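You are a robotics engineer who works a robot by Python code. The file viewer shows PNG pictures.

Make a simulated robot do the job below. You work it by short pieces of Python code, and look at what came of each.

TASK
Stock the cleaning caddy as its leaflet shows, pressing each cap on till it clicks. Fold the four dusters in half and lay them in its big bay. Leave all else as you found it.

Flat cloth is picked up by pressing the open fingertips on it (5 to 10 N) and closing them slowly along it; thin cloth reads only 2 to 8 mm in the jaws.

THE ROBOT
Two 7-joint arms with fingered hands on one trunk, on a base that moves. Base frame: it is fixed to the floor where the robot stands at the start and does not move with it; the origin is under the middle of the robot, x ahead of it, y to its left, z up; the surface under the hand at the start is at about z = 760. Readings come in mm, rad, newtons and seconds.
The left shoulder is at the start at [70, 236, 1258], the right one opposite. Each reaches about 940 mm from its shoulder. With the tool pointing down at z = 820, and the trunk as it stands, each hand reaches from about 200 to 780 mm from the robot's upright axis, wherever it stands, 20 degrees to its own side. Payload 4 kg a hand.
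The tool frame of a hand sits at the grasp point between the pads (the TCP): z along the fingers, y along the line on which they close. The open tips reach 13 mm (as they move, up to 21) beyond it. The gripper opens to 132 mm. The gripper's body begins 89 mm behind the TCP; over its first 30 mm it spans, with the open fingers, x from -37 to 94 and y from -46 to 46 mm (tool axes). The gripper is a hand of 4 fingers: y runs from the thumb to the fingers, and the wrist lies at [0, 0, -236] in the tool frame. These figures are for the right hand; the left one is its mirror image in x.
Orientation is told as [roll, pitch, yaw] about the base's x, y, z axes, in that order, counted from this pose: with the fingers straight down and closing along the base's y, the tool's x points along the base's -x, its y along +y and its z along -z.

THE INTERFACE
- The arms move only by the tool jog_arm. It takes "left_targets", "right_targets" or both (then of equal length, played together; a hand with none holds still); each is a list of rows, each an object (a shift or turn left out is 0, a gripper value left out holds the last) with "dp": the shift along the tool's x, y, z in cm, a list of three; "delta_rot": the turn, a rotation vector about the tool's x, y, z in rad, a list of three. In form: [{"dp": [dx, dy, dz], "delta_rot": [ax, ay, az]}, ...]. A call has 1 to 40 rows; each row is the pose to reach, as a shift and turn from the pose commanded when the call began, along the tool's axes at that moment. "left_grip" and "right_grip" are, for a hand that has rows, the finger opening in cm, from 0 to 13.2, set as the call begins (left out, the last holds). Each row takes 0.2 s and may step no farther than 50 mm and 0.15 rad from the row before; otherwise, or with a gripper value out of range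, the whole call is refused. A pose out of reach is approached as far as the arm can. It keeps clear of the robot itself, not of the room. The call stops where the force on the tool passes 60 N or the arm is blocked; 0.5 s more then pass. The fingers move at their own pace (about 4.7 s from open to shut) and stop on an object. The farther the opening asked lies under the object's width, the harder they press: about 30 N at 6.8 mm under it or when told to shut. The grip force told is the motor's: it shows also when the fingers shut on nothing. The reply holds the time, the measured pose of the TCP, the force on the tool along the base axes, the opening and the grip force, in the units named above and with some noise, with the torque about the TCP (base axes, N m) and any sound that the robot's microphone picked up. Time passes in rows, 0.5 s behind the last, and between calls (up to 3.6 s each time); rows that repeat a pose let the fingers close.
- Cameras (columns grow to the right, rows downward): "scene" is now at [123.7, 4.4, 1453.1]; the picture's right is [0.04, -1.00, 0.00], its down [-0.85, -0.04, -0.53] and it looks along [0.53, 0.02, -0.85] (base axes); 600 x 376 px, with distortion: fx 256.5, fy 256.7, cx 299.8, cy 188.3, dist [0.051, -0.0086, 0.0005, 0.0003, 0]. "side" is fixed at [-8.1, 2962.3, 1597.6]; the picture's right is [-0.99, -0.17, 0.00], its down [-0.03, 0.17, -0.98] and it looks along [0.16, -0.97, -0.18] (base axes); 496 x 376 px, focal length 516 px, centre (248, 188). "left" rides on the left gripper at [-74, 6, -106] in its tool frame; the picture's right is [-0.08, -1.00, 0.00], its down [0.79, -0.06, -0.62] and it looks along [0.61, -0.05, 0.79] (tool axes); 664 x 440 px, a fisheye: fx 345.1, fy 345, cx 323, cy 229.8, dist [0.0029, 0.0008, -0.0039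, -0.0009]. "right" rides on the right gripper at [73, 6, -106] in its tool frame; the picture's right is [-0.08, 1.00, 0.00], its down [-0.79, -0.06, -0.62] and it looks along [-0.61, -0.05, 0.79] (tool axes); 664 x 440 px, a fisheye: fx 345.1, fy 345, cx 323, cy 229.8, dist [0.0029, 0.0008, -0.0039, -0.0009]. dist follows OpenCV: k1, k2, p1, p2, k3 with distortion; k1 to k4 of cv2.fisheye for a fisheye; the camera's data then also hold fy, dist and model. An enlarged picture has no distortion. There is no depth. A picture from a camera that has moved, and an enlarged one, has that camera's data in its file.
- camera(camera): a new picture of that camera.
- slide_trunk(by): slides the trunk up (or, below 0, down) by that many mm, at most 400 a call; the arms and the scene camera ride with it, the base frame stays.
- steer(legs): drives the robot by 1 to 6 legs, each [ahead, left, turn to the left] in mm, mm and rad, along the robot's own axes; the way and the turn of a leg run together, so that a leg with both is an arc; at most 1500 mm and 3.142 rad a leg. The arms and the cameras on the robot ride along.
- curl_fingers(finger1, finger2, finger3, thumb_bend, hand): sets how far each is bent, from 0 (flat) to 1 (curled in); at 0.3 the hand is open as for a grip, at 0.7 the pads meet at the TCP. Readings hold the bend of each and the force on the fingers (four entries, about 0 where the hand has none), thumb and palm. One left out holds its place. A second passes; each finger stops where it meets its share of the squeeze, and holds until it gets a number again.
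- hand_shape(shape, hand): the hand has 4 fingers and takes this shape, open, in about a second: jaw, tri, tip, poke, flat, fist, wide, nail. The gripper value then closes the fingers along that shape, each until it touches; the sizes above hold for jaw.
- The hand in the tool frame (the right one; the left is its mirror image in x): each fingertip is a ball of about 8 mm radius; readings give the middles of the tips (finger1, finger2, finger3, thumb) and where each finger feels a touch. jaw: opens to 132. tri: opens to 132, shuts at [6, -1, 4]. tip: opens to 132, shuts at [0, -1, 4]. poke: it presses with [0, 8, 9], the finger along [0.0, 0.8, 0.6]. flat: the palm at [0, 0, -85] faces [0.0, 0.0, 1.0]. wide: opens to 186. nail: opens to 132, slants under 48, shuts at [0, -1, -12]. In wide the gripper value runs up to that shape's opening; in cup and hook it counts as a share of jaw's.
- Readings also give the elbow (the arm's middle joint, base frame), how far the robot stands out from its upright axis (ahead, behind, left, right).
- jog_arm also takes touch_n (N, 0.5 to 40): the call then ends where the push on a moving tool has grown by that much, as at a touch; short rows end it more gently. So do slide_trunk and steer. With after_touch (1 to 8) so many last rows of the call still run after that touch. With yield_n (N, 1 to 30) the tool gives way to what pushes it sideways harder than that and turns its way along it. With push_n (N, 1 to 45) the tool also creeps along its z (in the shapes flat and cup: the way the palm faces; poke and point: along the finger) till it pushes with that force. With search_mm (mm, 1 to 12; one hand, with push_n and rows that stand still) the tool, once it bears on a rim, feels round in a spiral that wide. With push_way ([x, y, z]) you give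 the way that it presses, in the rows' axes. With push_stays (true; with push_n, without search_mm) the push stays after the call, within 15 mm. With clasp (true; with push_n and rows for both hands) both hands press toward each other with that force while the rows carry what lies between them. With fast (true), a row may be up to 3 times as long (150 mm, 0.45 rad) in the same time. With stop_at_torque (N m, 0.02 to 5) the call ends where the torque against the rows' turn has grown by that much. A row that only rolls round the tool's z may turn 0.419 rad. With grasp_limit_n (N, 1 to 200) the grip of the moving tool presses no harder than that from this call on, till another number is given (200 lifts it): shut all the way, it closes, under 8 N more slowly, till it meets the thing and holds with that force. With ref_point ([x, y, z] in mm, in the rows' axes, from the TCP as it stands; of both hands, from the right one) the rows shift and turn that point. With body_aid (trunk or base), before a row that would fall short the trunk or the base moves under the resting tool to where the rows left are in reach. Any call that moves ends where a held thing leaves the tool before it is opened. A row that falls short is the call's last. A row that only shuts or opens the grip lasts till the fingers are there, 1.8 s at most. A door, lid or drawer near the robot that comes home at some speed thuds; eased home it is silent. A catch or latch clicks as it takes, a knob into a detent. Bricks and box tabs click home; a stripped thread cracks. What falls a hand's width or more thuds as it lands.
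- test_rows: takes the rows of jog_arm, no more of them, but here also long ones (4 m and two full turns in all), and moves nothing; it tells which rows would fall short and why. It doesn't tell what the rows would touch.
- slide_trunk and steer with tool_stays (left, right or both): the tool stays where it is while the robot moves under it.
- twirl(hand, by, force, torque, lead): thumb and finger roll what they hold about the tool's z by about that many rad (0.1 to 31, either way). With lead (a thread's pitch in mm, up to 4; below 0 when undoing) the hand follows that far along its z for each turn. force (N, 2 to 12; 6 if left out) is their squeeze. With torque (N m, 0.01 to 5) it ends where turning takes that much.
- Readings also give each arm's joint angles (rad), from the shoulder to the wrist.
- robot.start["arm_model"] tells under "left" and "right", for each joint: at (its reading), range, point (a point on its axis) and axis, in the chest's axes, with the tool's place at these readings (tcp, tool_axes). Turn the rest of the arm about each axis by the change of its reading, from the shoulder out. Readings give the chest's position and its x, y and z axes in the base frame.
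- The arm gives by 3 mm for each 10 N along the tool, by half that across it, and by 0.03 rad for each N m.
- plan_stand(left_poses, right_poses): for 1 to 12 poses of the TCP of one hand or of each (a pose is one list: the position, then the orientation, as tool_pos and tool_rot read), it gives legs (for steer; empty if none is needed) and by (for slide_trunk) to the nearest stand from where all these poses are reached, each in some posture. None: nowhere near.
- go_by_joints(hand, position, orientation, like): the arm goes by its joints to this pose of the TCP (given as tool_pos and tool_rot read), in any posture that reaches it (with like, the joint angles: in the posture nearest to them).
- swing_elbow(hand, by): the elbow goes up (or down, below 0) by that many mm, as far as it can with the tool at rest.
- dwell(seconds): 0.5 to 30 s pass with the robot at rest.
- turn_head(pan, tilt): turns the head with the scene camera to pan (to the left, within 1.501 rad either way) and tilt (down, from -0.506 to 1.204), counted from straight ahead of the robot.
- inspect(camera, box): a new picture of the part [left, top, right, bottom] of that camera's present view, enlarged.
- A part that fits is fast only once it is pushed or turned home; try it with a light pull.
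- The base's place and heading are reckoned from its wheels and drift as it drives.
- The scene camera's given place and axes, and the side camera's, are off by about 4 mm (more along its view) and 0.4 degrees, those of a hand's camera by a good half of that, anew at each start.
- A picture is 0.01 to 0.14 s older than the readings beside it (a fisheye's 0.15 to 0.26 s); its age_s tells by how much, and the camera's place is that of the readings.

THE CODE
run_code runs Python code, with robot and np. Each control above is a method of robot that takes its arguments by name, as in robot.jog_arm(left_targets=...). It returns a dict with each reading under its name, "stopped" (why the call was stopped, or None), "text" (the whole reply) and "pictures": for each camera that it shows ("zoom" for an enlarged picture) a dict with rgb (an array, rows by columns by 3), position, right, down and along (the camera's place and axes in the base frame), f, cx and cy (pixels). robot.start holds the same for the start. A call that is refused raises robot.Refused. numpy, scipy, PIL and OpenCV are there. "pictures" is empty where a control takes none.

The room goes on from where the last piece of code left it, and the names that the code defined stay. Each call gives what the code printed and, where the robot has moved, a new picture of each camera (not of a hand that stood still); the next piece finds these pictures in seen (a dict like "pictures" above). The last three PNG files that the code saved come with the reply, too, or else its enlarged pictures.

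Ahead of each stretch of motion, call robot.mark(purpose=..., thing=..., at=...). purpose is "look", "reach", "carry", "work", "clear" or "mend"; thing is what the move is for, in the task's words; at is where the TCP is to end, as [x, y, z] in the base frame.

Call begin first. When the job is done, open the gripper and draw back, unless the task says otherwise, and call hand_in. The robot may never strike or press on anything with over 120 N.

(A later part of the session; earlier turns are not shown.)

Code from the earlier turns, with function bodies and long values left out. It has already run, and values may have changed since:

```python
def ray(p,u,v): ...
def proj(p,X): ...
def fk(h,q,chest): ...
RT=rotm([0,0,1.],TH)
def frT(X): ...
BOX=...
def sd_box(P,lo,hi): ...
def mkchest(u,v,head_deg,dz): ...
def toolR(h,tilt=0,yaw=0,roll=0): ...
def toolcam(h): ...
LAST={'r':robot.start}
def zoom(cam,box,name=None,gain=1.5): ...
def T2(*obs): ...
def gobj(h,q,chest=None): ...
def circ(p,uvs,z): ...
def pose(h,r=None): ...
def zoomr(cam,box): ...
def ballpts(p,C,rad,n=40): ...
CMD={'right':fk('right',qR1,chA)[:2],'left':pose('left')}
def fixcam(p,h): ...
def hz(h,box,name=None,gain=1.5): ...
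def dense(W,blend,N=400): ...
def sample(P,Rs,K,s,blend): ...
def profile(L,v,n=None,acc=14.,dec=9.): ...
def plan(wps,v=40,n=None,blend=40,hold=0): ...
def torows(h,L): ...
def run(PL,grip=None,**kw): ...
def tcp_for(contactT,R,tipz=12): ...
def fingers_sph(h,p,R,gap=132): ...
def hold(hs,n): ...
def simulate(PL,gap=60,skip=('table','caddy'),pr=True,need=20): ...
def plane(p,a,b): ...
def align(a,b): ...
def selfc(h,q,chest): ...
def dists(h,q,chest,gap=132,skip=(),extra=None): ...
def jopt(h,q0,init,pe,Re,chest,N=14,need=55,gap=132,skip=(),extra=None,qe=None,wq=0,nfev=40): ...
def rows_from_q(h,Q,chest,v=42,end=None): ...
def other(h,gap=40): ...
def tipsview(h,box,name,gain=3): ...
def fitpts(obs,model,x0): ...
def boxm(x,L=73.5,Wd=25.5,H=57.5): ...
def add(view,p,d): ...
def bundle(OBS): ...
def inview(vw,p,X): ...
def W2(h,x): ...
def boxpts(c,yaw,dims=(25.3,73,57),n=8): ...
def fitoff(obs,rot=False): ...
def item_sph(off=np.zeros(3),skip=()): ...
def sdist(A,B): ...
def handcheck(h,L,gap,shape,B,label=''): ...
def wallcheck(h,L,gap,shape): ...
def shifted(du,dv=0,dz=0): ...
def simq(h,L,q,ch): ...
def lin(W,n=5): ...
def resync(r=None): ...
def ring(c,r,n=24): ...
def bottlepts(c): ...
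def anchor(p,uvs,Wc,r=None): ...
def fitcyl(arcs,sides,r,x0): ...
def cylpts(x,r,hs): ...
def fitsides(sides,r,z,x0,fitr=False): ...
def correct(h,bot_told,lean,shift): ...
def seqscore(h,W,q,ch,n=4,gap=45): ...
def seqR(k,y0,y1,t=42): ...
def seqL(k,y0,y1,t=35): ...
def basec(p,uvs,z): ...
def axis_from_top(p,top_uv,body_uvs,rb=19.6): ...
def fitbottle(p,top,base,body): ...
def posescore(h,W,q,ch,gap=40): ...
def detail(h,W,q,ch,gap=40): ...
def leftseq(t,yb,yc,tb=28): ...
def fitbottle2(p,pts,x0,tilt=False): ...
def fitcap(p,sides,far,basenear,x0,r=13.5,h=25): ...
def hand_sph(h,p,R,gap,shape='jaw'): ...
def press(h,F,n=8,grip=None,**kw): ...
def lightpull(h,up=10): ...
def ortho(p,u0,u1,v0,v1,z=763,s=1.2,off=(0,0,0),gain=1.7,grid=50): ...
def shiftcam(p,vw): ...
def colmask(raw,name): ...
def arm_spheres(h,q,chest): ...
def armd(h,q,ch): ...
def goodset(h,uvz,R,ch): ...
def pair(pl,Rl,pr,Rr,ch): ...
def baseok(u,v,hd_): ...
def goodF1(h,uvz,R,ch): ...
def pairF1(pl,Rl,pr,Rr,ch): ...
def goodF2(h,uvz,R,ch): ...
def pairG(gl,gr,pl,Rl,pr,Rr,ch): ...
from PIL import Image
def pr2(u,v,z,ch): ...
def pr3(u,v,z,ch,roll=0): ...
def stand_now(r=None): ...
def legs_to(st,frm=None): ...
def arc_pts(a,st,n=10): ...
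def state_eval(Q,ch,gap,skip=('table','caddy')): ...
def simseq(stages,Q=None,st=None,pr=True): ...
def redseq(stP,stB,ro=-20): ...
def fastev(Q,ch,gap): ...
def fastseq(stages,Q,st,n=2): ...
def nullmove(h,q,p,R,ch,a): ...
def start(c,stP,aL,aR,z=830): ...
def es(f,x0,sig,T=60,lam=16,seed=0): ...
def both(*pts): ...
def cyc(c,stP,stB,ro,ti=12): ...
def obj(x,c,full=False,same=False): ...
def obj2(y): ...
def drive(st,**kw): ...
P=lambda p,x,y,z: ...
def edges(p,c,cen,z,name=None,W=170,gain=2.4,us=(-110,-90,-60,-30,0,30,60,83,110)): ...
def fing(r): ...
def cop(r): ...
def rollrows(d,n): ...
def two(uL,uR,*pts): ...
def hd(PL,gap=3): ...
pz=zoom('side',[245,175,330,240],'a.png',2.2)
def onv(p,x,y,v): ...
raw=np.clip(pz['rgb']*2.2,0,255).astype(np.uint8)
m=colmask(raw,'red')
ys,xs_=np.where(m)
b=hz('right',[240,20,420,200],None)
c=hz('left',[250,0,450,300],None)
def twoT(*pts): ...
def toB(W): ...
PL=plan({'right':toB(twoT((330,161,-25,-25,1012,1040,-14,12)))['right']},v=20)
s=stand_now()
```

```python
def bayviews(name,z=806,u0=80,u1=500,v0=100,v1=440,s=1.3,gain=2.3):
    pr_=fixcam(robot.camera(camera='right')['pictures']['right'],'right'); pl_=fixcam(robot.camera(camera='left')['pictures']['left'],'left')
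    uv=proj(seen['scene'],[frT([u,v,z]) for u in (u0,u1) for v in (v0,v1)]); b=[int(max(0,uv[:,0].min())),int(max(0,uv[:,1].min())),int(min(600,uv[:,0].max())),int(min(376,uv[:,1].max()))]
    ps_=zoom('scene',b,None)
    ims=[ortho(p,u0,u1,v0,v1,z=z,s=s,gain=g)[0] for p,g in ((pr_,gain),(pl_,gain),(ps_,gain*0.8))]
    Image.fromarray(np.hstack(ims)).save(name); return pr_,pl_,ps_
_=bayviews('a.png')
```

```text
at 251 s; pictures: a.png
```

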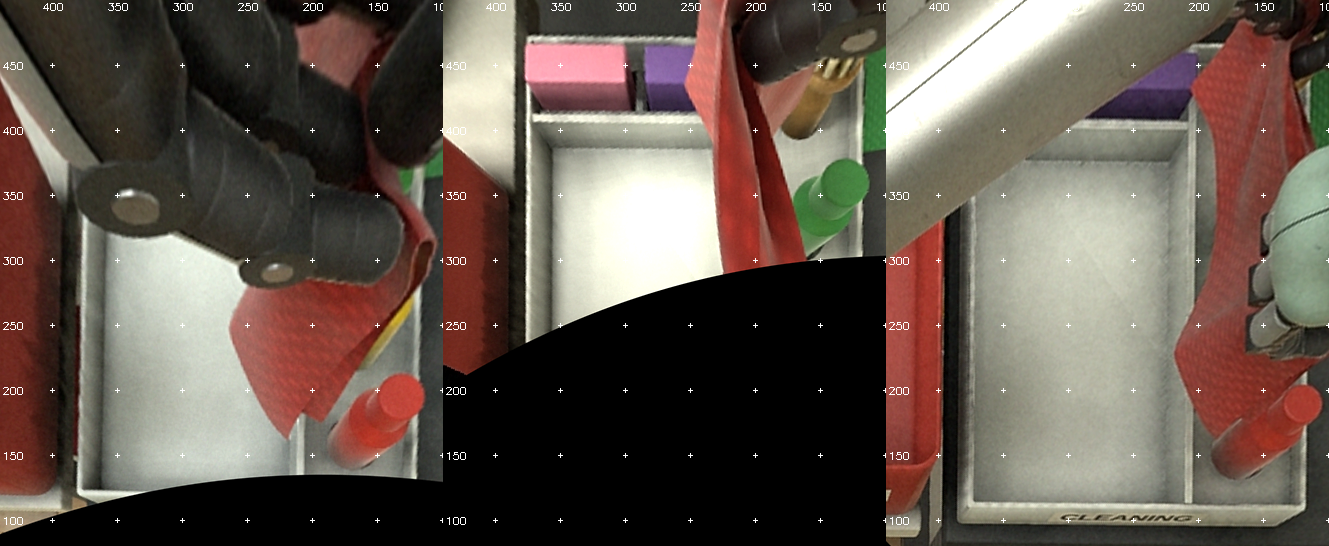

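```python
def wallchk(PL,gap,vl={'left':371,'right':375},vr={'left':209,'right':213},fl=765):
    for h,L in PL.items():
        B={'lwall':([110,vl[h],760],[470,vl[h]+6,806]),'div':([110,vr[h]-6,760],[470,vr[h],806]),'near':([112,200,760],[123,380,806]),'far':([405,200,760],[470,380,822]),'bin':BOX['bin'],'floor':([100,200,700],[470,380,fl]),
           'caps':([150,vr[h]-58,760],[440,vr[h]-30,890]),'bodies':([143,vr[h]-66,760],[445,vr[h]-22,858])}
        out={k:min((sd_box(S[:,:3]@RT,*b)-S[:,3]).min() for S in [hand_sph(h,p,R,gap) for p,R in L]) for k,b in B.items()}
        print('  ',h,{k:int(v) for k,v in out.items()})
PL=plan(toB(twoT((339,169,234,222,920,945,-6,11),(342,171,236,221,866,896,0,6))),v=24,blend=30)
simulate(PL,3,skip=('table','caddy','bottles'),need=15); print(hd(PL)); wallchk(PL,3)
robot.mark(purpose='carry',thing='red duster',at=frT([343,338,786]).tolist())
r=run(PL)
_=bayviews('a.png',z=766)
```

```text
sim left 9 rows clear (32, 'shelfU', 17, 0) margin (0.2, 6, 0) err 0.2 q [ 0.56 -0.02 -0.21  1.13  0.09 -1.63 -0.59]
 sim right 9 rows clear (136, 'bin', 18, 8) margin (0.26, 5, 0) err 0.2 q [ 1.51  0.02 -2.04  1.26 -1.01  0.04  0.4 ]
[33, 32, 31, 31, 30, 29, 27, 26, 26]
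   left {'lwall': 118, 'div': 46, 'near': 188, 'far': 48, 'bin': 114, 'floor': 84, 'caps': 9, 'bodies': 16}
   right {'lwall': 149, 'div': 75, 'near': 77, 'far': 213, 'bin': 137, 'floor': 114, 'caps': 10, 'bodies': 29}
t=252.8 stopped=None base=[-261.4, 605.3, -0.792]
 left T[342.1 235.9 866.3] rot[ 0.     0.101 -3.063] F[-0.3 -1.   0.1] gap 0.0 gf 11.9 q[ 0.55 -0.02 -0.21  1.16  0.08 -1.65 -0.58]
 right T[170.5 220.6 895.8] rot[-0.002 -0.105  0.08 ] F[ 0.4  0.8 -0.4] gap 0.0 gf 12.1 q[ 1.51  0.03 -2.03  1.28 -1.01  0.02  0.42] ["left joints allow a turn about the tool's z of: [4.887, -2.443]", "right joints allow a turn about the tool's z of: [2.967, -3.665]", 'stops so far: 1']
    left off target [ 0.1 -0.1  0.3] clear [('bottles', 5, 19), ('shelfU', 49, 12)]
    right off target [-0.5 -0.4 -0.2] clear [('bottles', 15, 29), ('bin', 136, 18)]
at 253 s; pictures: scene, right, left, side, a.png
```

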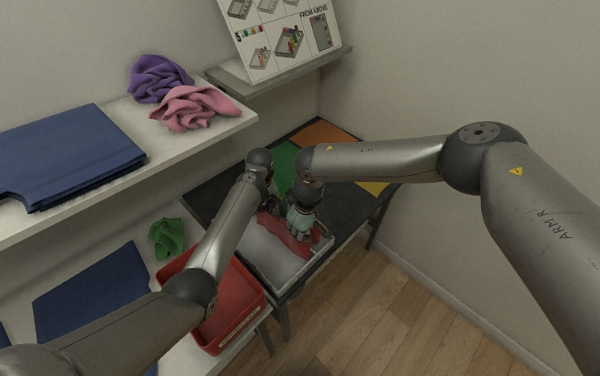

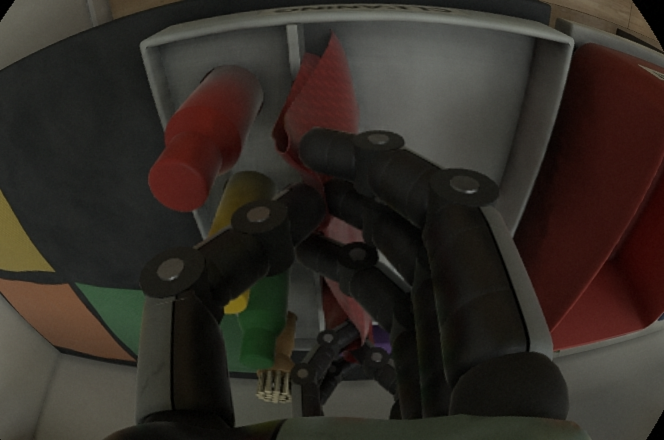

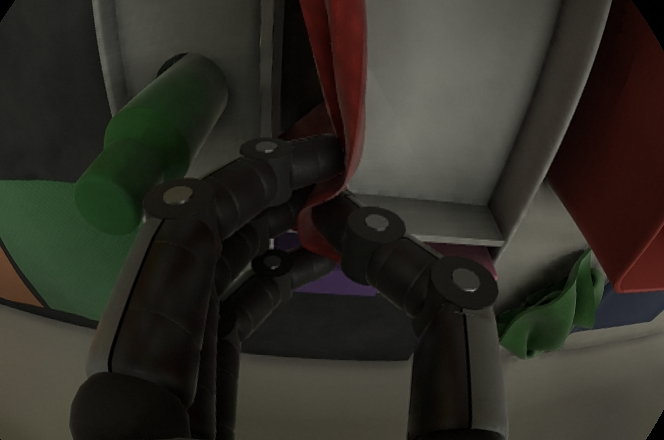

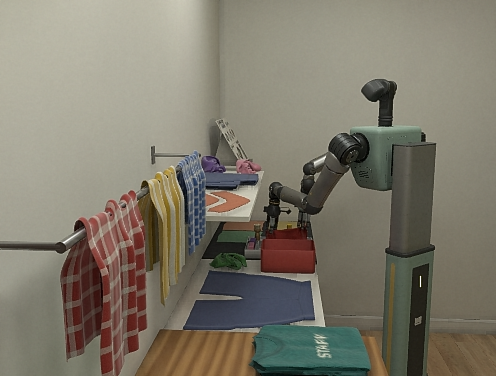

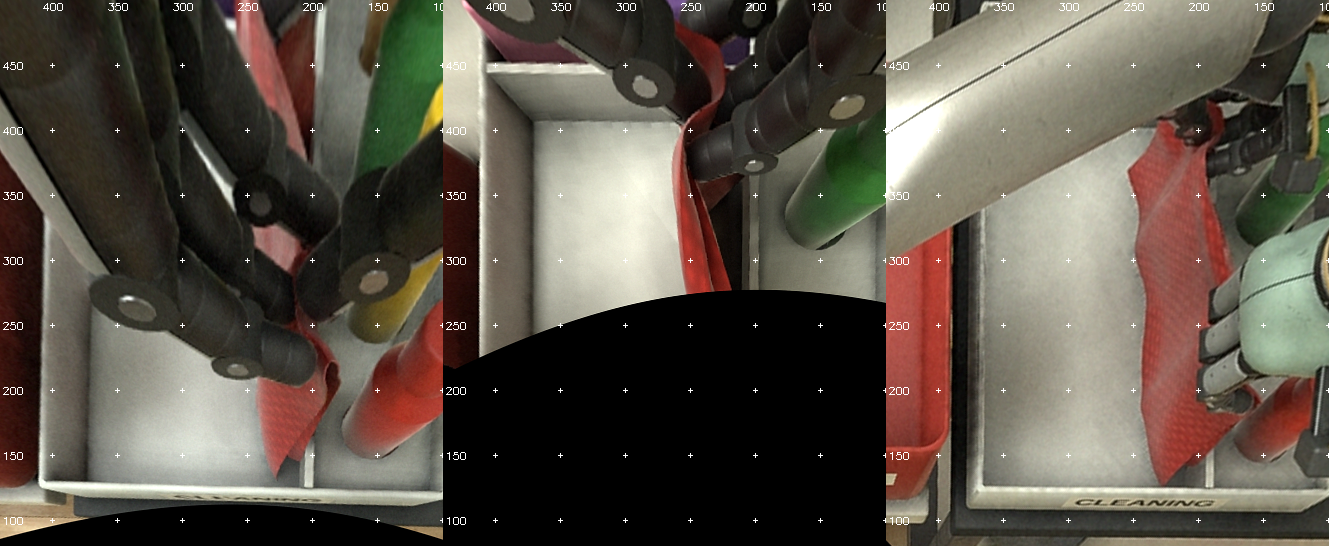

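```python
PL=plan(toB(twoT((342,171,268,256,860,888,4,5),(343,171,310,305,830,850,12,2),(343,171,337,341,798,801,20,0),(343,171,338,342,786,786,21,0))),v=16,blend=14)
simulate(PL,3,skip=('table','caddy','bottles'),need=15); print(hd(PL)); wallchk(PL,3); wallchk({h:L[-1:] for h,L in PL.items()},16)
r=run(PL); fing(r)
_=bayviews('a.png',z=768)
```

```text
sim left 13 rows clear (25, 'bin', 27, 11) margin (0.25, 6, 6) err 0.2 q [ 0.61  0.04 -0.27  0.8   0.06 -1.71 -0.58]
 sim right 13 rows clear (21, 'bin', 18, 11) margin (0.19, 2, 12) err 0.2 q [ 1.2  -0.22 -2.11  0.77 -0.92  0.41  0.24]
[25, 24, 23, 20, 18, 16, 14, 12, 10, 8, 7, 7, 7]
   left {'lwall': 0, 'div': 47, 'near': 142, 'far': 27, 'bin': 26, 'floor': 3, 'caps': 13, 'bodies': 21}
   right {'lwall': 0, 'div': 59, 'near': 14, 'far': 182, 'bin': 22, 'floor': 3, 'caps': 13, 'bodies': 33}
   left {'lwall': -2, 'div': 56, 'near': 142, 'far': 27, 'bin': 24, 'floor': 1, 'caps': 70, 'bodies': 69}
   right {'lwall': -2, 'div': 56, 'near': 14, 'far': 182, 'bin': 20, 'floor': 1, 'caps': 70, 'bodies': 69}
t=255.9 stopped=None base=[-261.4, 605.3, -0.792]
 left T[343.7 337.9 786. ] rot[-0.365  0.    -3.063] F[ 0.  -0.6  0.4] gap 0.0 gf 12.5 q[ 0.6   0.04 -0.27  0.83  0.05 -1.72 -0.57]
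 right T[171.9 341.6 785.8] rot[0.363 0.002 0.08 ] F[0.2 0.5 0.1] gap 0.0 gf 12.4 q[ 1.2  -0.2  -2.08  0.79 -0.93  0.38  0.23] ["left joints allow a turn about the tool's z of: [3.316, -2.269]", "right joints allow a turn about the tool's z of: [3.665, -3.665]", 'stops so far: 1']
    left off target [ 0.7 -0.1  0. ] clear [('bin', 24, 27), ('bottles', 59, 14)]
    right off target [ 0.9 -0.4 -0.2] clear [('bin', 20, 24), ('bottles', 63, 14)]
   left ff [0.1, 0.0, 0.0, 0.0, 0.0, 0.1] tips [[-22.7, 0.1, 3.4], [0.4, 9.3, 6.7], [23.2, -1.9, 3.0], [0.3, -5.6, 1.5]] mean None
   right ff [0.0, 0.1, 0.1, 0.1, 0.0, 0.1] tips [[23.5, -0.3, 1.9], [-0.5, 6.2, 7.0], [-22.4, -7.0, 2.1], [-1.0, -9.5, 1.1]] mean None
at 256 s; pictures: scene, right, left, side, a.png
```

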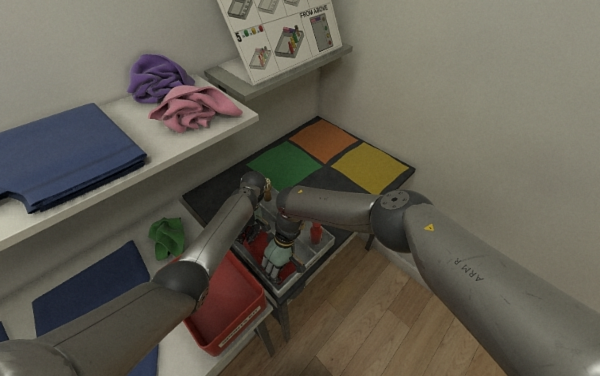

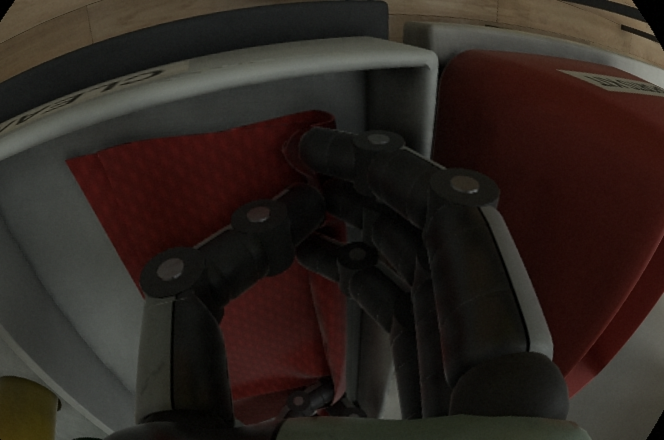

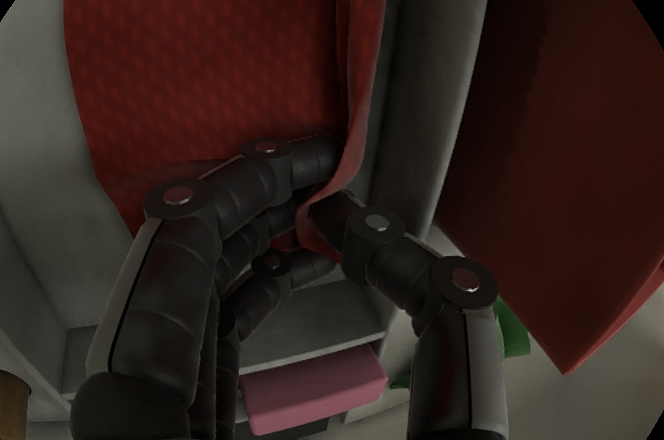

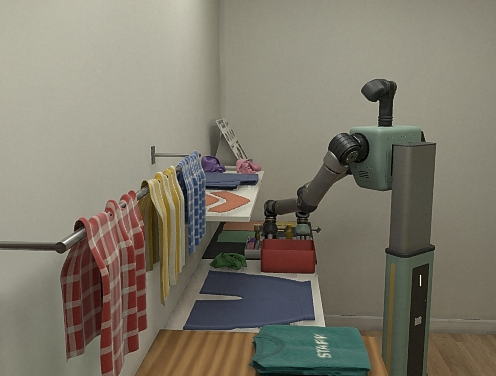

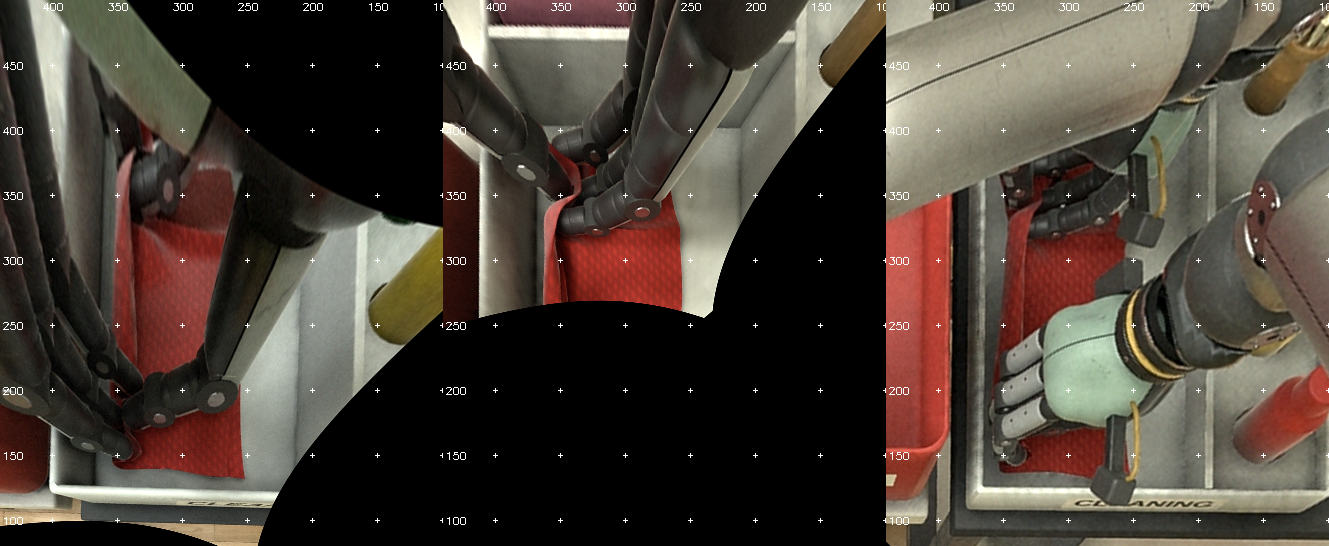

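```python
def yel(stP,vh,zr=925,ro=-8,stB=None):
    s=stand_now(); c=(254,-292)
    seq=[('ret','arms',twoT((343,170,335,339,820,820,20,0),(335,157,vh,vh,zr,zr,ro,6)),20),('drive','base',stP,34),
     ('down','arms',twoT((336,159,-295,-288,830,830,0,0),(336,159,-295,-288,772,772,0,0)),34),
     ('lift','arms',twoT((335,160,-292,-292,880,880,-3,3),(331,159,-285,-285,1012,1025,-14,12)),3),
     ('drive','base',stB or (stP[0],stP[1]+520,stP[2],109),3)]
    return simseq(seq)
for stP,vh in (((-207,95,-50,109),250),((-207,75,-48,109),265)):
    print(stP); _=yel(stP,vh)
```

```text
(-207, 95, -50, 109)
ret      lt(23, 'bin', 27) lm(0.19, 6) rt(19, 'bin', 24) rm(0.21, 2) as(58.6, 9, 10) hs(8.7, 3, 15) E0.1 
         [ 0.44 -0.03 -0.12  1.47  0.07 -1.73 -0.64] [ 1.55 -0.01 -1.99  1.45 -1.14 -0.14  0.59]
drive    lt(17, 'bottles', 29) lm(0.27, 6) rt(10, 'rwall', 5) rm(0.32, 5) as(62.1, 9, 10) hs(17.1, 3, 15) E0.0 
         [ 0.44 -0.03 -0.12  1.47  0.07 -1.73 -0.64] [ 1.55 -0.01 -1.99  1.45 -1.14 -0.14  0.59]
down     lt(40, 'arm', -1) lm(0.3, 6) rt(13, 'rwall', 5) rm(0.22, 2) as(55.9, 9, 10) hs(13.7, 3, 15) E0.2 
         [ 0.67 -0.08 -0.08  0.68  0.05 -1.35 -0.63] [ 1.24 -0.18 -2.17  0.82 -0.96  0.1   0.26]
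lift     lt(40, 'arm', -1) lm(0.18, 6) rt(-5, 'rwall', 5) rm(0.22, 5) as(56.3, 9, 10) hs(11.9, 3, 15) E0.0 
         [ 0.46  0.   -0.2   1.68  0.11 -1.82 -0.58] [ 1.73  0.07 -1.9   1.69 -1.25 -0.2   0.72]
drive    lt(26, 'shelfU', 17) lm(0.18, 6) rt(46, 'rwall', 5) rm(0.22, 5) as(70.4, 9, 10) hs(26.5, 3, 15) E0.0 
         [ 0.46  0.   -0.2   1.68  0.11 -1.82 -0.58] [ 1.73  0.07 -1.9   1.69 -1.25 -0.2   0.72]
(-207, 75, -48, 109)
ret      lt(23, 'bin', 27) lm(0.18, 6) rt(19, 'bin', 24) rm(0.21, 2) as(58.6, 9, 10) hs(8.7, 3, 15) E0.1 
         [ 0.4  -0.02 -0.1   1.52  0.07 -1.75 -0.65] [ 1.54 -0.03 -1.98  1.46 -1.16 -0.16  0.62]
drive    lt(17, 'bottles', 29) lm(0.26, 6) rt(0, 'rwall', 5) rm(0.31, 5) as(61.4, 9, 10) hs(17.1, 3, 15) E0.0 
         [ 0.4  -0.02 -0.1   1.52  0.07 -1.75 -0.65] [ 1.54 -0.03 -1.98  1.46 -1.16 -0.16  0.62]
down     lt(39, 'arm', -1) lm(0.28, 6) rt(0, 'rwall', 5) rm(0.27, 2) as(54.3, 8, 10) hs(13.7, 3, 15) E0.2 
         [ 0.62 -0.09 -0.1   0.75  0.05 -1.38 -0.65] [ 1.25 -0.13 -2.14  0.93 -0.96  0.04  0.32]
lift     lt(38, 'arm', -1) lm(0.17, 6) rt(-24, 'rwall', 5) rm(0.19, 5) as(55.4, 9, 10) hs(11.9, 3, 15) E0.0 
         [ 0.44 -0.01 -0.21  1.72  0.09 -1.83 -0.59] [ 1.73  0.08 -1.89  1.74 -1.28 -0.21  0.8 ]
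drive    lt(26, 'shelfU', 17) lm(0.17, 6) rt(28, 'rwall', 5) rm(0.19, 5) as(69.8, 9, 10) hs(26.5, 3, 15) E0.0 
         [ 0.44 -0.01 -0.21  1.72  0.09 -1.83 -0.59] [ 1.73  0.08 -1.89  1.74 -1.28 -0.21  0.8 ]
at 256 s; pictures: none, as the robot has not moved
```

```python
def Qnow(): return {h:np.array(LAST['r'][h+'_joint angles']) for h in ('left','right')}
def layst(fl=0): return [('low','arms',twoT((339,169,234,228,920+fl,925+fl,-6,11),(342,171,230,228,875+fl,880+fl,0,6)),3),('lay','arms',twoT((343,171,338,342,786+fl,786+fl,21,0)),3)]
def yseq(x):
    hd_,uP,vP,dz,vl,ro,vr,aR=x; s=stand_now(); stP=(uP,vP,hd_,dz)
    return [('ret','arms',twoT((343,170,335,339,820,820,20,0),(335,157,vr,vr,930,930,-5,6)),20),('drive','base',stP,34),
     ('down','arms',twoT((336,159,-295,-288,830,830,0,0),(336,159,-295,-288,770,770,0,0)),34),
     ('lift','arms',twoT((335,160,-285,-285,880,880,0,3),(331,159,vl,vl,1018,1018,ro,12)),3),
     ('drive','base',(uP,vP+232-vl,hd_,dz),3)]+layst(6)
def yobj(x,full=False,wz=0.003):
    S=yseq(x); Q=Qnow(); s=stand_now()
    M1,Q=fastseq(S[:1],Q,s); ch=mkchest(*s)
    if abs(x[7])>1e-3: Q['right'],_=nullmove('right',Q['right'],*fk('right',Q['right'],ch)[:2],ch,x[7])
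    M2,Q=fastseq(S[1:],Q,s); M=np.vstack([M1,M2]); M[:,1]*=30/40
    sc=-np.log(np.exp(-np.minimum(M,3)*5).sum())/5
    return (M.min(0).round(2),Q) if full else -sc+wz*abs(x[3]-109)+max(0,x[1]+170)*0.01
x0=[-45,-190,100,109,-220,-10,280,0]
(b,xa),g=es(lambda x:yobj([*x[:3],109,*x[4:7],0]),x0,[6,25,25,0,40,6,30,0],T=40); xa[3]=109; xa[7]=0; print(g,b,xa.round(1),yobj(xa,True))
(b,xb),g=es(lambda x:yobj([*x[:3],109,*x[4:]]),x0,[6,25,25,0,40,6,30,0.2],T=40); xb[3]=109; print(g,b,xb.round(2),yobj(xb,True))
```

```text
53 -0.6159556711379416 [ -54.7 -170.1  166.1  109.  -271.   -19.8  171.4    0. ] (array([0.99, 1.21, 1.3 , 1.48, 1.96, 1.96]), {'left': array([ 0.611,  0.012, -0.281,  0.808,  0.143, -1.74 , -0.566]), 'right': array([ 1.212, -0.174, -2.069,  0.774, -0.985,  0.406,  0.104])})
51 -0.6340919043150386 [ -53.99 -170.08  162.73  109.   -264.38  -20.57  183.52   -0.23] (array([0.99, 1.24, 1.3 , 1.5 , 1.96, 1.96]), {'left': array([ 0.586,  0.018, -0.289,  0.852,  0.141, -1.756, -0.568]), 'right': array([ 1.267, -0.16 , -2.182,  0.889, -0.859,  0.45 ,  0.255])})
at 256 s; pictures: none, as the robot has not moved
```

```python
for vr in (200,230,260): print(vr,yobj([-54.5,-172,165,109,-268,-18,vr,0],True)[0])
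RL21,RR21=CMD['left'][1],CMD['right'][1]
first={h:[(CMD[h][0]+frT([0,-3,2])*t,CMD[h][1]) for t in (0.4,0.8,1,1,1)] for h in CMD}
keep=dict(CMD)
for h in CMD: CMD[h]=first[h][-1]
P2=plan(toB(twoT((343,170,336,340,825,825,20,0),(339,163,290,292,905,905,6,4),(335,157,215,215,938,938,-5,6))),v=34,blend=35)
CMD.update(keep)
PL={h:first[h]+P2[h] for h in first}
simulate(PL,22,skip=('table','caddy','bottles'),need=15); print(hd(PL,22)); wallchk({h:L[2:] for h,L in PL.items()},20)
robot.mark(purpose='clear',thing='red duster',at=frT([335,215,938]).tolist())
r=run({h:L[:9] for h,L in PL.items()} if False else PL,{'left':21,'right':21})
_=bayviews('a.png',z=768)
```

```text
200 [0.99 1.21 1.3  1.46 1.9  1.9 ]
230 [0.99 1.2  1.3  1.47 1.89 1.89]
260 [0.99 1.2  1.19 1.47 1.88 1.88]
 sim right 15 rows clear (20, 'bin', 18, 0) margin (0.19, 2, 0) err 0.1 q [ 1.57  0.07 -1.97  1.41 -1.12 -0.06  0.48]
 sim left 15 rows clear (23, 'shelfU', 12, 10) margin (0.13, 6, 9) err 0.1 q [ 0.57 -0.04 -0.18  1.31  0.08 -1.75 -0.59]
[7, 7, 7, 7, 7, 7, 7, 8, 10, 12, 13, 14, 15, 15, 16]
   right {'lwall': 0, 'div': 53, 'near': 15, 'far': 183, 'bin': 21, 'floor': 2, 'caps': 37, 'bodies': 63}
   left {'lwall': 0, 'div': 53, 'near': 143, 'far': 27, 'bin': 25, 'floor': 2, 'caps': 36, 'bodies': 62}
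t=259.6 stopped=None base=[-261.4, 605.3, -0.792]
 right T[157.2 214.5 937.6] rot[-0.084 -0.103  0.089] F[-0.5  0.1 -0.2] gap 20.2 gf 0.1 q[ 1.59  0.07 -1.99  1.43 -1.11 -0.05  0.49]
 left T[334.4 214.6 938.3] rot[ 0.086  0.103 -3.051] F[ 0.  -0.7 -0.2] gap 21.0 gf 0.0 q[ 0.57 -0.04 -0.18  1.32  0.07 -1.76 -0.58] ["left joints allow a turn about the tool's z of: [3.665, -4.712]", "right joints allow a turn about the tool's z of: [2.618, -3.84]", 'stops so far: 1']
    right off target [ 0.2 -0.5 -0.4] clear [('bottles', 37, 29), ('bin', 154, 19)]
    left off target [-0.6 -0.4  0.3] clear [('shelfU', 32, 12), ('bottles', 37, 26)]
at 260 s; pictures: scene, right, left, side, a.png
```

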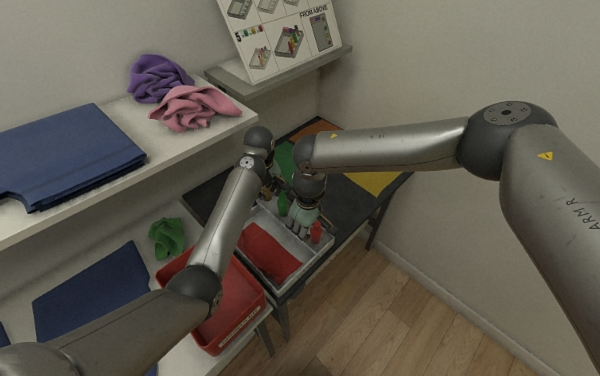

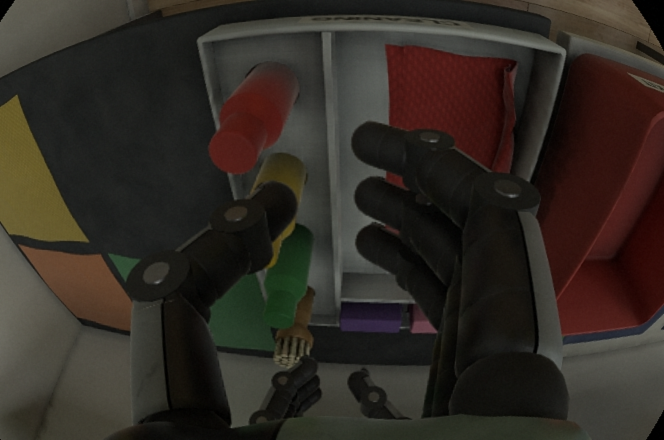

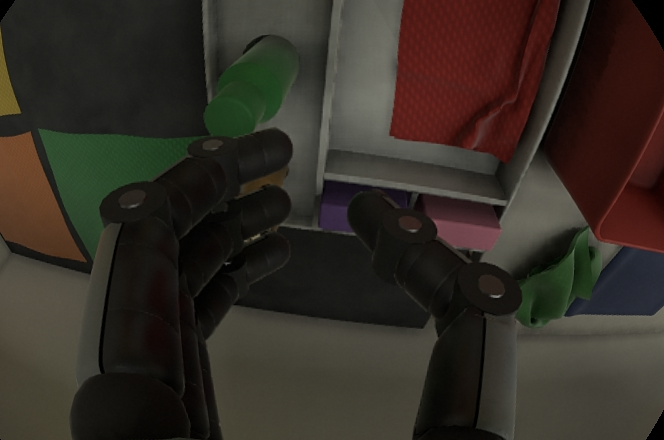

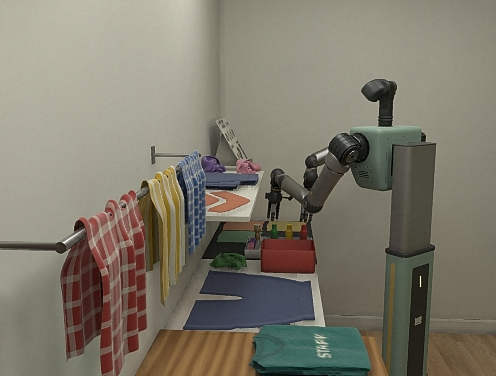

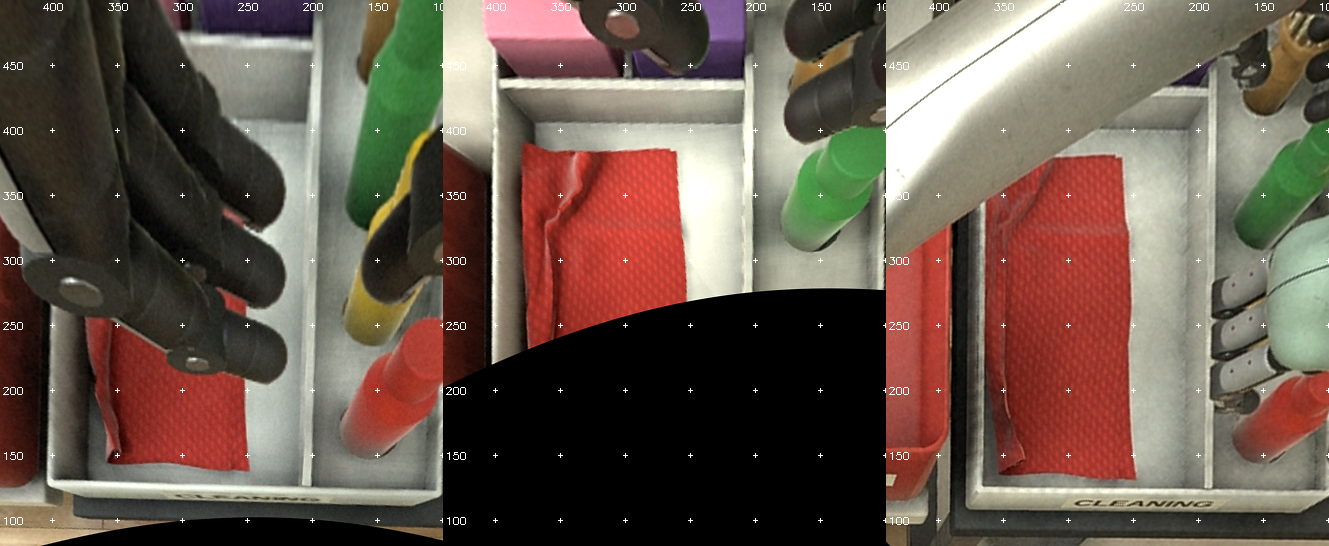

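```python
a=hz('right',[360,20,560,180],None); b=hz('left',[370,0,590,190],None)
Image.fromarray(np.clip(np.hstack([a['rgb'],b['rgb']]).astype(float)*3,0,255).astype(np.uint8)).save('a.png')
ps=zoom('scene',[228,205,320,295],'b.png',2.2)
```

```text
at 260 s; pictures: a.png, b.png
```

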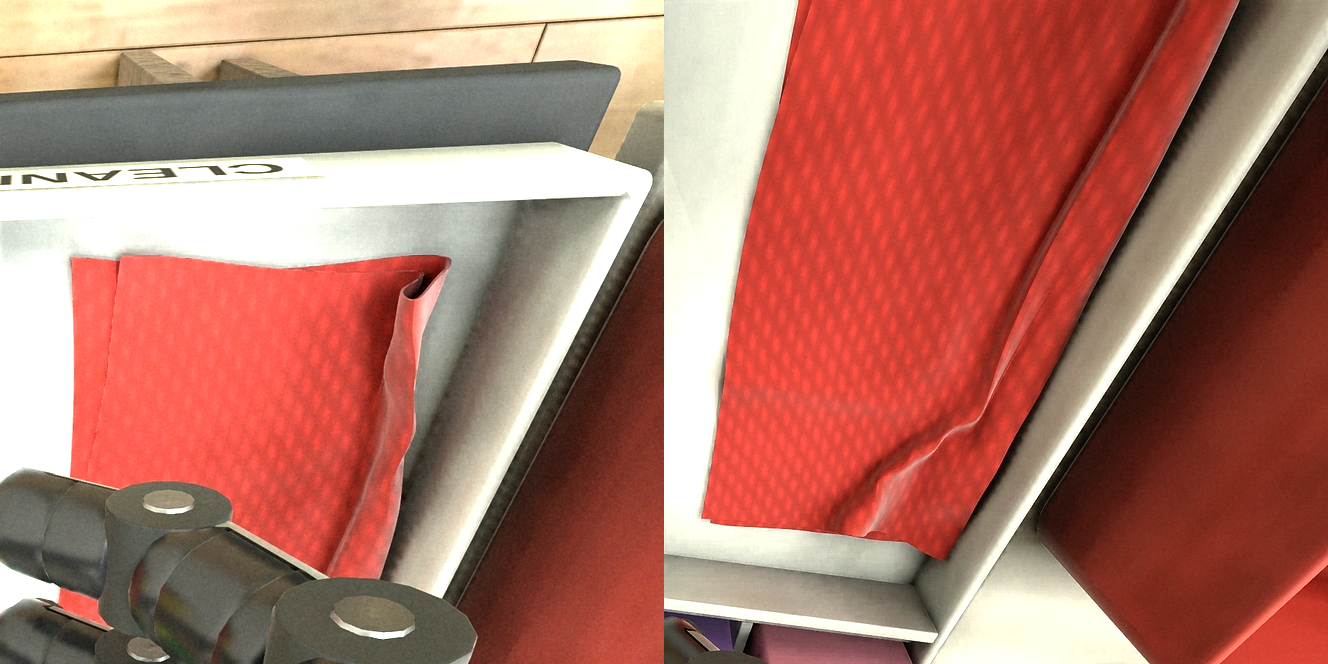

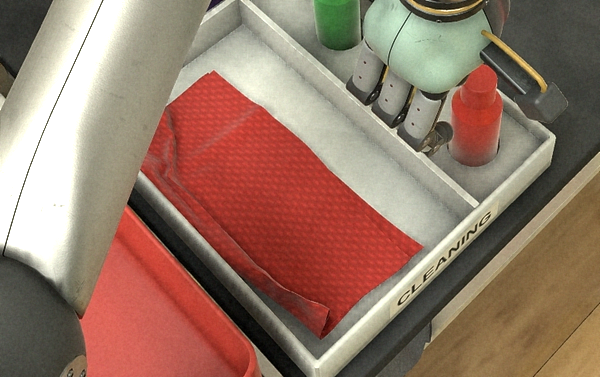

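```python
stY=(-172,165,-54.5,109)
_=simseq([('drive','base',stY,21)])
robot.mark(purpose='reach',thing='yellow duster',at=frT([336,-295,812]).tolist())
r=drive(stY)
pr_=fixcam(seen['right'],'right') if False else fixcam(robot.camera(camera='right')['pictures']['right'],'right'); pl_=fixcam(robot.camera(camera='left')['pictures']['left'],'left')
print('right'); i1=edges(pr_,'yellow',(254,-292),761,us=(-120,-110,-98,-80,-60))
print('left'); i2=edges(pl_,'yellow',(254,-292),760,us=(30,60,83,110))
Image.fromarray(np.hstack([i1,i2])).save('a.png')
```

```text
drive    lt(29, 'shelfU', 12) lm(0.25, 6) rt(34, 'bottles', 20) rm(0.36, 5) as(66.9, 9, 10) hs(16.7, 3, 15) E0.0 
         [ 0.57 -0.04 -0.18  1.32  0.07 -1.76 -0.58] [ 1.59  0.07 -1.99  1.43 -1.11 -0.05  0.49]
leg [ 381.084 -247.041   -0.076]
t=263.2 stopped=None base=[-183.0, 145.7, -0.877]
 left T[ 340.9 -291.2  938.3] rot[ 0.086  0.103 -3.135] F[ 0.1 -0.5 -0.4] gap 21.0 gf 0.1 q[ 0.57 -0.04 -0.18  1.32  0.07 -1.76 -0.58]
 right T[ 163.9 -276.1  937.3] rot[-0.084 -0.103  0.007] F[-0.1  0.1 -0.4] gap 20.2 gf 0.1 q[ 1.59  0.07 -1.99  1.43 -1.11 -0.05  0.5 ] ['stops so far: 1']
[-168.1  155.1  -54.9  110.4]
right
  u 134: v -174.0 .. -424.5 mid -299.2 w 250.5
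  u 144: v -175.5 .. -425.0 mid -300.2 w 249.5
  u 156: v -177.0 .. -426.0 mid -301.5 w 249.0
  u 174: v -178.0 .. -428.0 mid -303.0 w 250.0
  u 194: v -179.5 .. -431.0 mid -305.2 w 251.5
  v -392: u 119.5 .. 288.5
  v -292: u 127.0 .. 384.5
  v -192: u 129.0 .. 234.5
left
  u 284: v -185.0 .. -437.5 mid -311.2 w 252.5
  u 314: v -187.0 .. -436.0 mid -311.5 w 249.0
  u 337: v -187.0 .. -435.0 mid -311.0 w 248.0
  u 364: v -185.0 .. -435.5 mid -310.2 w 250.5
  v -392: u 276.5 .. 371.0
  v -292: u 282.0 .. 382.0
  v -192: u 270.0 .. 378.0
at 263 s; pictures: scene, right, left, side, a.png
```

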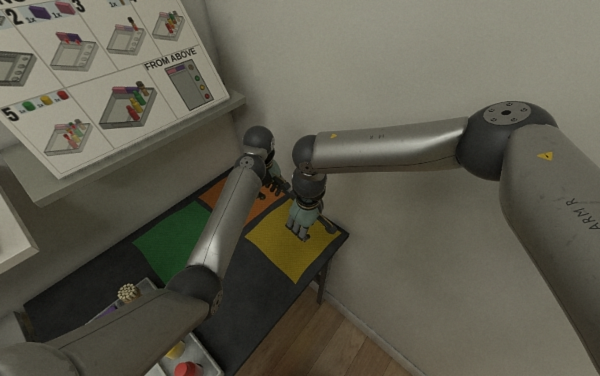

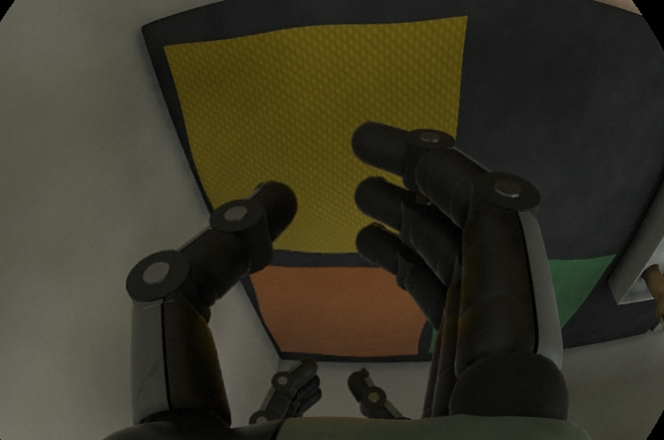

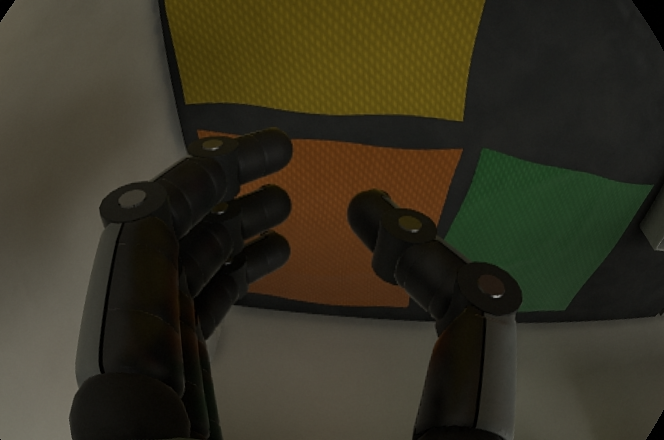

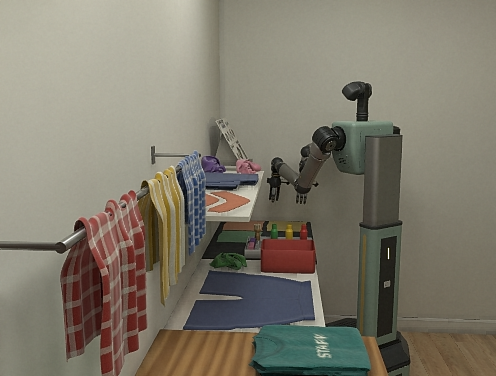

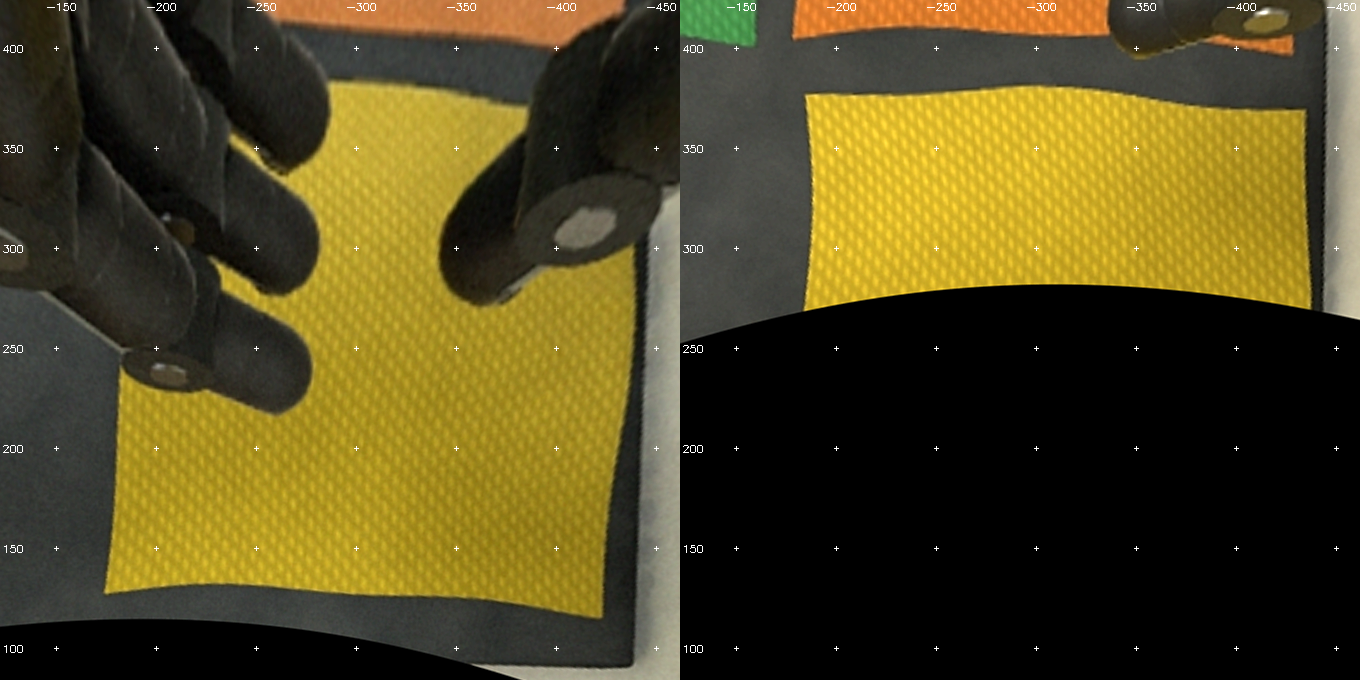

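```python
BOX['rwall']=([-1500,-700,0],[900,-438,2500])
RLp=toolR('left',0,0,0.9); RRp=toolR('right',0,0,1.75)
PL=plan({'left':[(frT([337,-310,830]),RLp),(frT([337,-311.5,777.5]),RLp)],'right':[(frT([158,-298,830]),RRp),(frT([158,-300,778.5]),RRp)]},v=36,blend=30)
simulate(PL,36,need=30); print(hd(PL,36))
robot.mark(purpose='reach',thing='yellow duster',at=frT([337,-311,772]).tolist())
r=run(PL,{'left':36,'right':36})
r=run(hold(['left','right'],6),push_n=7); _=cop(r); fing(r)
```

```text
sim left 8 rows clear (61, 'rwall', 24, 5) margin (0.19, 4, 7) err 2.6 q [ 0.93 -0.12 -0.09  0.23  0.03 -1.17 -0.49]
 sim right 8 rows clear (65, 'rwall', 5, 0) margin (0.24, 2, 7) err 0.1 q [ 1.26 -0.16 -2.22  0.72 -0.94  0.24  0.09]
Traceback (most recent call last):
  File "code186", line 4, in <module>
    simulate(PL,36,need=30); print(hd(PL,36))
    ~~~~~~~~^^^^^^^^^^^^^^^
  File "code35", line 26, in simulate
    if not ok and need>-99: raise RuntimeError('sim gate')
                            ^^^^^^^^^^^^^^^^^^^^^^^^^^^^^^
RuntimeError: sim gate
at 263 s; pictures: none, as the robot has not moved
```

```python
s=stand_now()
def ytest(dz,dv=0):
    st=(s[0],s[1]+dv,s[2],s[3]+dz)
    seq=[('trunk','base',st,34),('down','arms',twoT((337,158,-310,-298,830,830,0,0),(337,158,-311.5,-300,769,769,0,0)),34),
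     ('lift','arms',twoT((335,160,-305,-300,870,870,0,3),(331,159,-285,-285,1030+dz,1030+dz,-16,12)),3),('trunk','base',(*st[:3],s[3]),3),
     ('drive','base',(st[0],st[1]+505,st[2],s[3]),3)]+layst(6)
    return simseq(seq)
_=ytest(-45)
_=ytest(0,-25)
```

```text
trunk    lt(43, 'arm', -1) lm(0.25, 6) rt(62, 'rwall', 5) rm(0.36, 5) as(66.9, 9, 10) hs(16.8, 3, 15) E0.0 
         [ 0.57 -0.04 -0.18  1.32  0.07 -1.76 -0.58] [ 1.59  0.07 -1.99  1.43 -1.11 -0.05  0.5 ]
down     lt(42, 'arm', -1) lm(0.26, 6) rt(60, 'arm', -1) rm(0.3, 2) as(62.8, 9, 10) hs(16.3, 3, 15) E0.2 
         [ 0.76 -0.11 -0.1   0.63  0.08 -1.4  -0.54] [ 1.35 -0.1  -2.17  0.9  -0.98  0.16  0.16]
lift     lt(42, 'arm', -1) lm(0.18, 6) rt(53, 'rwall', 5) rm(0.28, 5) as(62.9, 9, 10) hs(12.7, 3, 15) E0.0 
         [ 0.5   0.01 -0.26  1.67  0.15 -1.83 -0.48] [ 1.77  0.13 -1.95  1.71 -1.18 -0.2   0.58]
trunk    lt(47, 'arm', -1) lm(0.18, 6) rt(55, 'rwall', 5) rm(0.28, 5) as(72.9, 9, 10) hs(19.3, 3, 15) E0.0 
         [ 0.5   0.01 -0.26  1.67  0.15 -1.83 -0.48] [ 1.77  0.13 -1.95  1.71 -1.18 -0.2   0.58]
drive    lt(16, 'shelfU', 17) lm(0.18, 6) rt(85, 'arm', -1) rm(0.28, 5) as(72.9, 9, 10) hs(19.3, 3, 15) E0.0 
         [ 0.5   0.01 -0.26  1.67  0.15 -1.83 -0.48] [ 1.77  0.13 -1.95  1.71 -1.18 -0.2   0.58]
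low      lt(0, 'bottles', 25) lm(0.2, 6) rt(4, 'bottles', 28) rm(0.31, 5) as(66.0, 9, 10) hs(12.3, 3, 15) E0.2 
         [ 0.57 -0.02 -0.24  1.16  0.12 -1.68 -0.51] [ 1.49  0.04 -2.04  1.26 -0.99  0.03  0.3 ]
lay      lt(10, 'bottles', 24) lm(0.24, 6) rt(11, 'bottles', 27) rm(0.23, 2) as(62.2, 9, 10) hs(8.1, 3, 15) E0.0 
         [ 0.57  0.03 -0.27  0.88  0.09 -1.76 -0.52] [ 1.22 -0.17 -2.09  0.82 -0.95  0.4   0.15]
trunk    lt(43, 'arm', -1) lm(0.25, 6) rt(37, 'rwall', 5) rm(0.36, 5) as(66.9, 9, 10) hs(16.8, 3, 15) E0.0 
         [ 0.57 -0.04 -0.18  1.32  0.07 -1.76 -0.58] [ 1.59  0.07 -1.99  1.43 -1.11 -0.05  0.5 ]
down     lt(41, 'arm', -1) lm(0.28, 6) rt(41, 'rwall', 5) rm(0.23, 2) as(61.6, 9, 10) hs(16.3, 3, 15) E0.2 
         [ 0.71 -0.1  -0.08  0.6   0.07 -1.31 -0.55] [ 1.25 -0.17 -2.21  0.8  -0.93  0.14  0.16]
lift     lt(40, 'arm', -1) lm(0.15, 6) rt(34, 'rwall', 5) rm(0.25, 5) as(61.7, 9, 10) hs(12.7, 3, 15) E0.0 
         [ 0.45  0.03 -0.24  1.76  0.15 -1.86 -0.5 ] [ 1.76  0.09 -1.93  1.74 -1.21 -0.21  0.65]
trunk    lt(49, 'arm', -1) lm(0.15, 6) rt(36, 'rwall', 5) rm(0.25, 5) as(72.5, 9, 10) hs(19.3, 3, 15) E0.0 
         [ 0.45  0.03 -0.24  1.76  0.15 -1.86 -0.5 ] [ 1.76  0.09 -1.93  1.74 -1.21 -0.21  0.65]
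drive    lt(16, 'shelfU', 17) lm(0.15, 6) rt(81, 'arm', -1) rm(0.25, 5) as(72.5, 9, 10) hs(19.3, 3, 15) E0.0 
         [ 0.45  0.03 -0.24  1.76  0.15 -1.86 -0.5 ] [ 1.76  0.09 -1.93  1.74 -1.21 -0.21  0.65]
low      lt(0, 'bottles', 25) lm(0.17, 6) rt(4, 'bottles', 28) rm(0.28, 5) as(65.4, 9, 10) hs(12.3, 3, 15) E0.2 
         [ 0.49  0.01 -0.23  1.28  0.12 -1.72 -0.53] [ 1.48  0.02 -2.03  1.31 -1.01 -0.01  0.36]
lay      lt(10, 'bottles', 24) lm(0.2, 6) rt(11, 'bottles', 27) rm(0.23, 2) as(61.5, 9, 10) hs(8.1, 3, 15) E0.0 
         [ 0.48  0.07 -0.26  1.01  0.09 -1.81 -0.54] [ 1.22 -0.17 -2.07  0.9  -0.95  0.34  0.2 ]
at 263 s; pictures: none, as the robot has not moved
```

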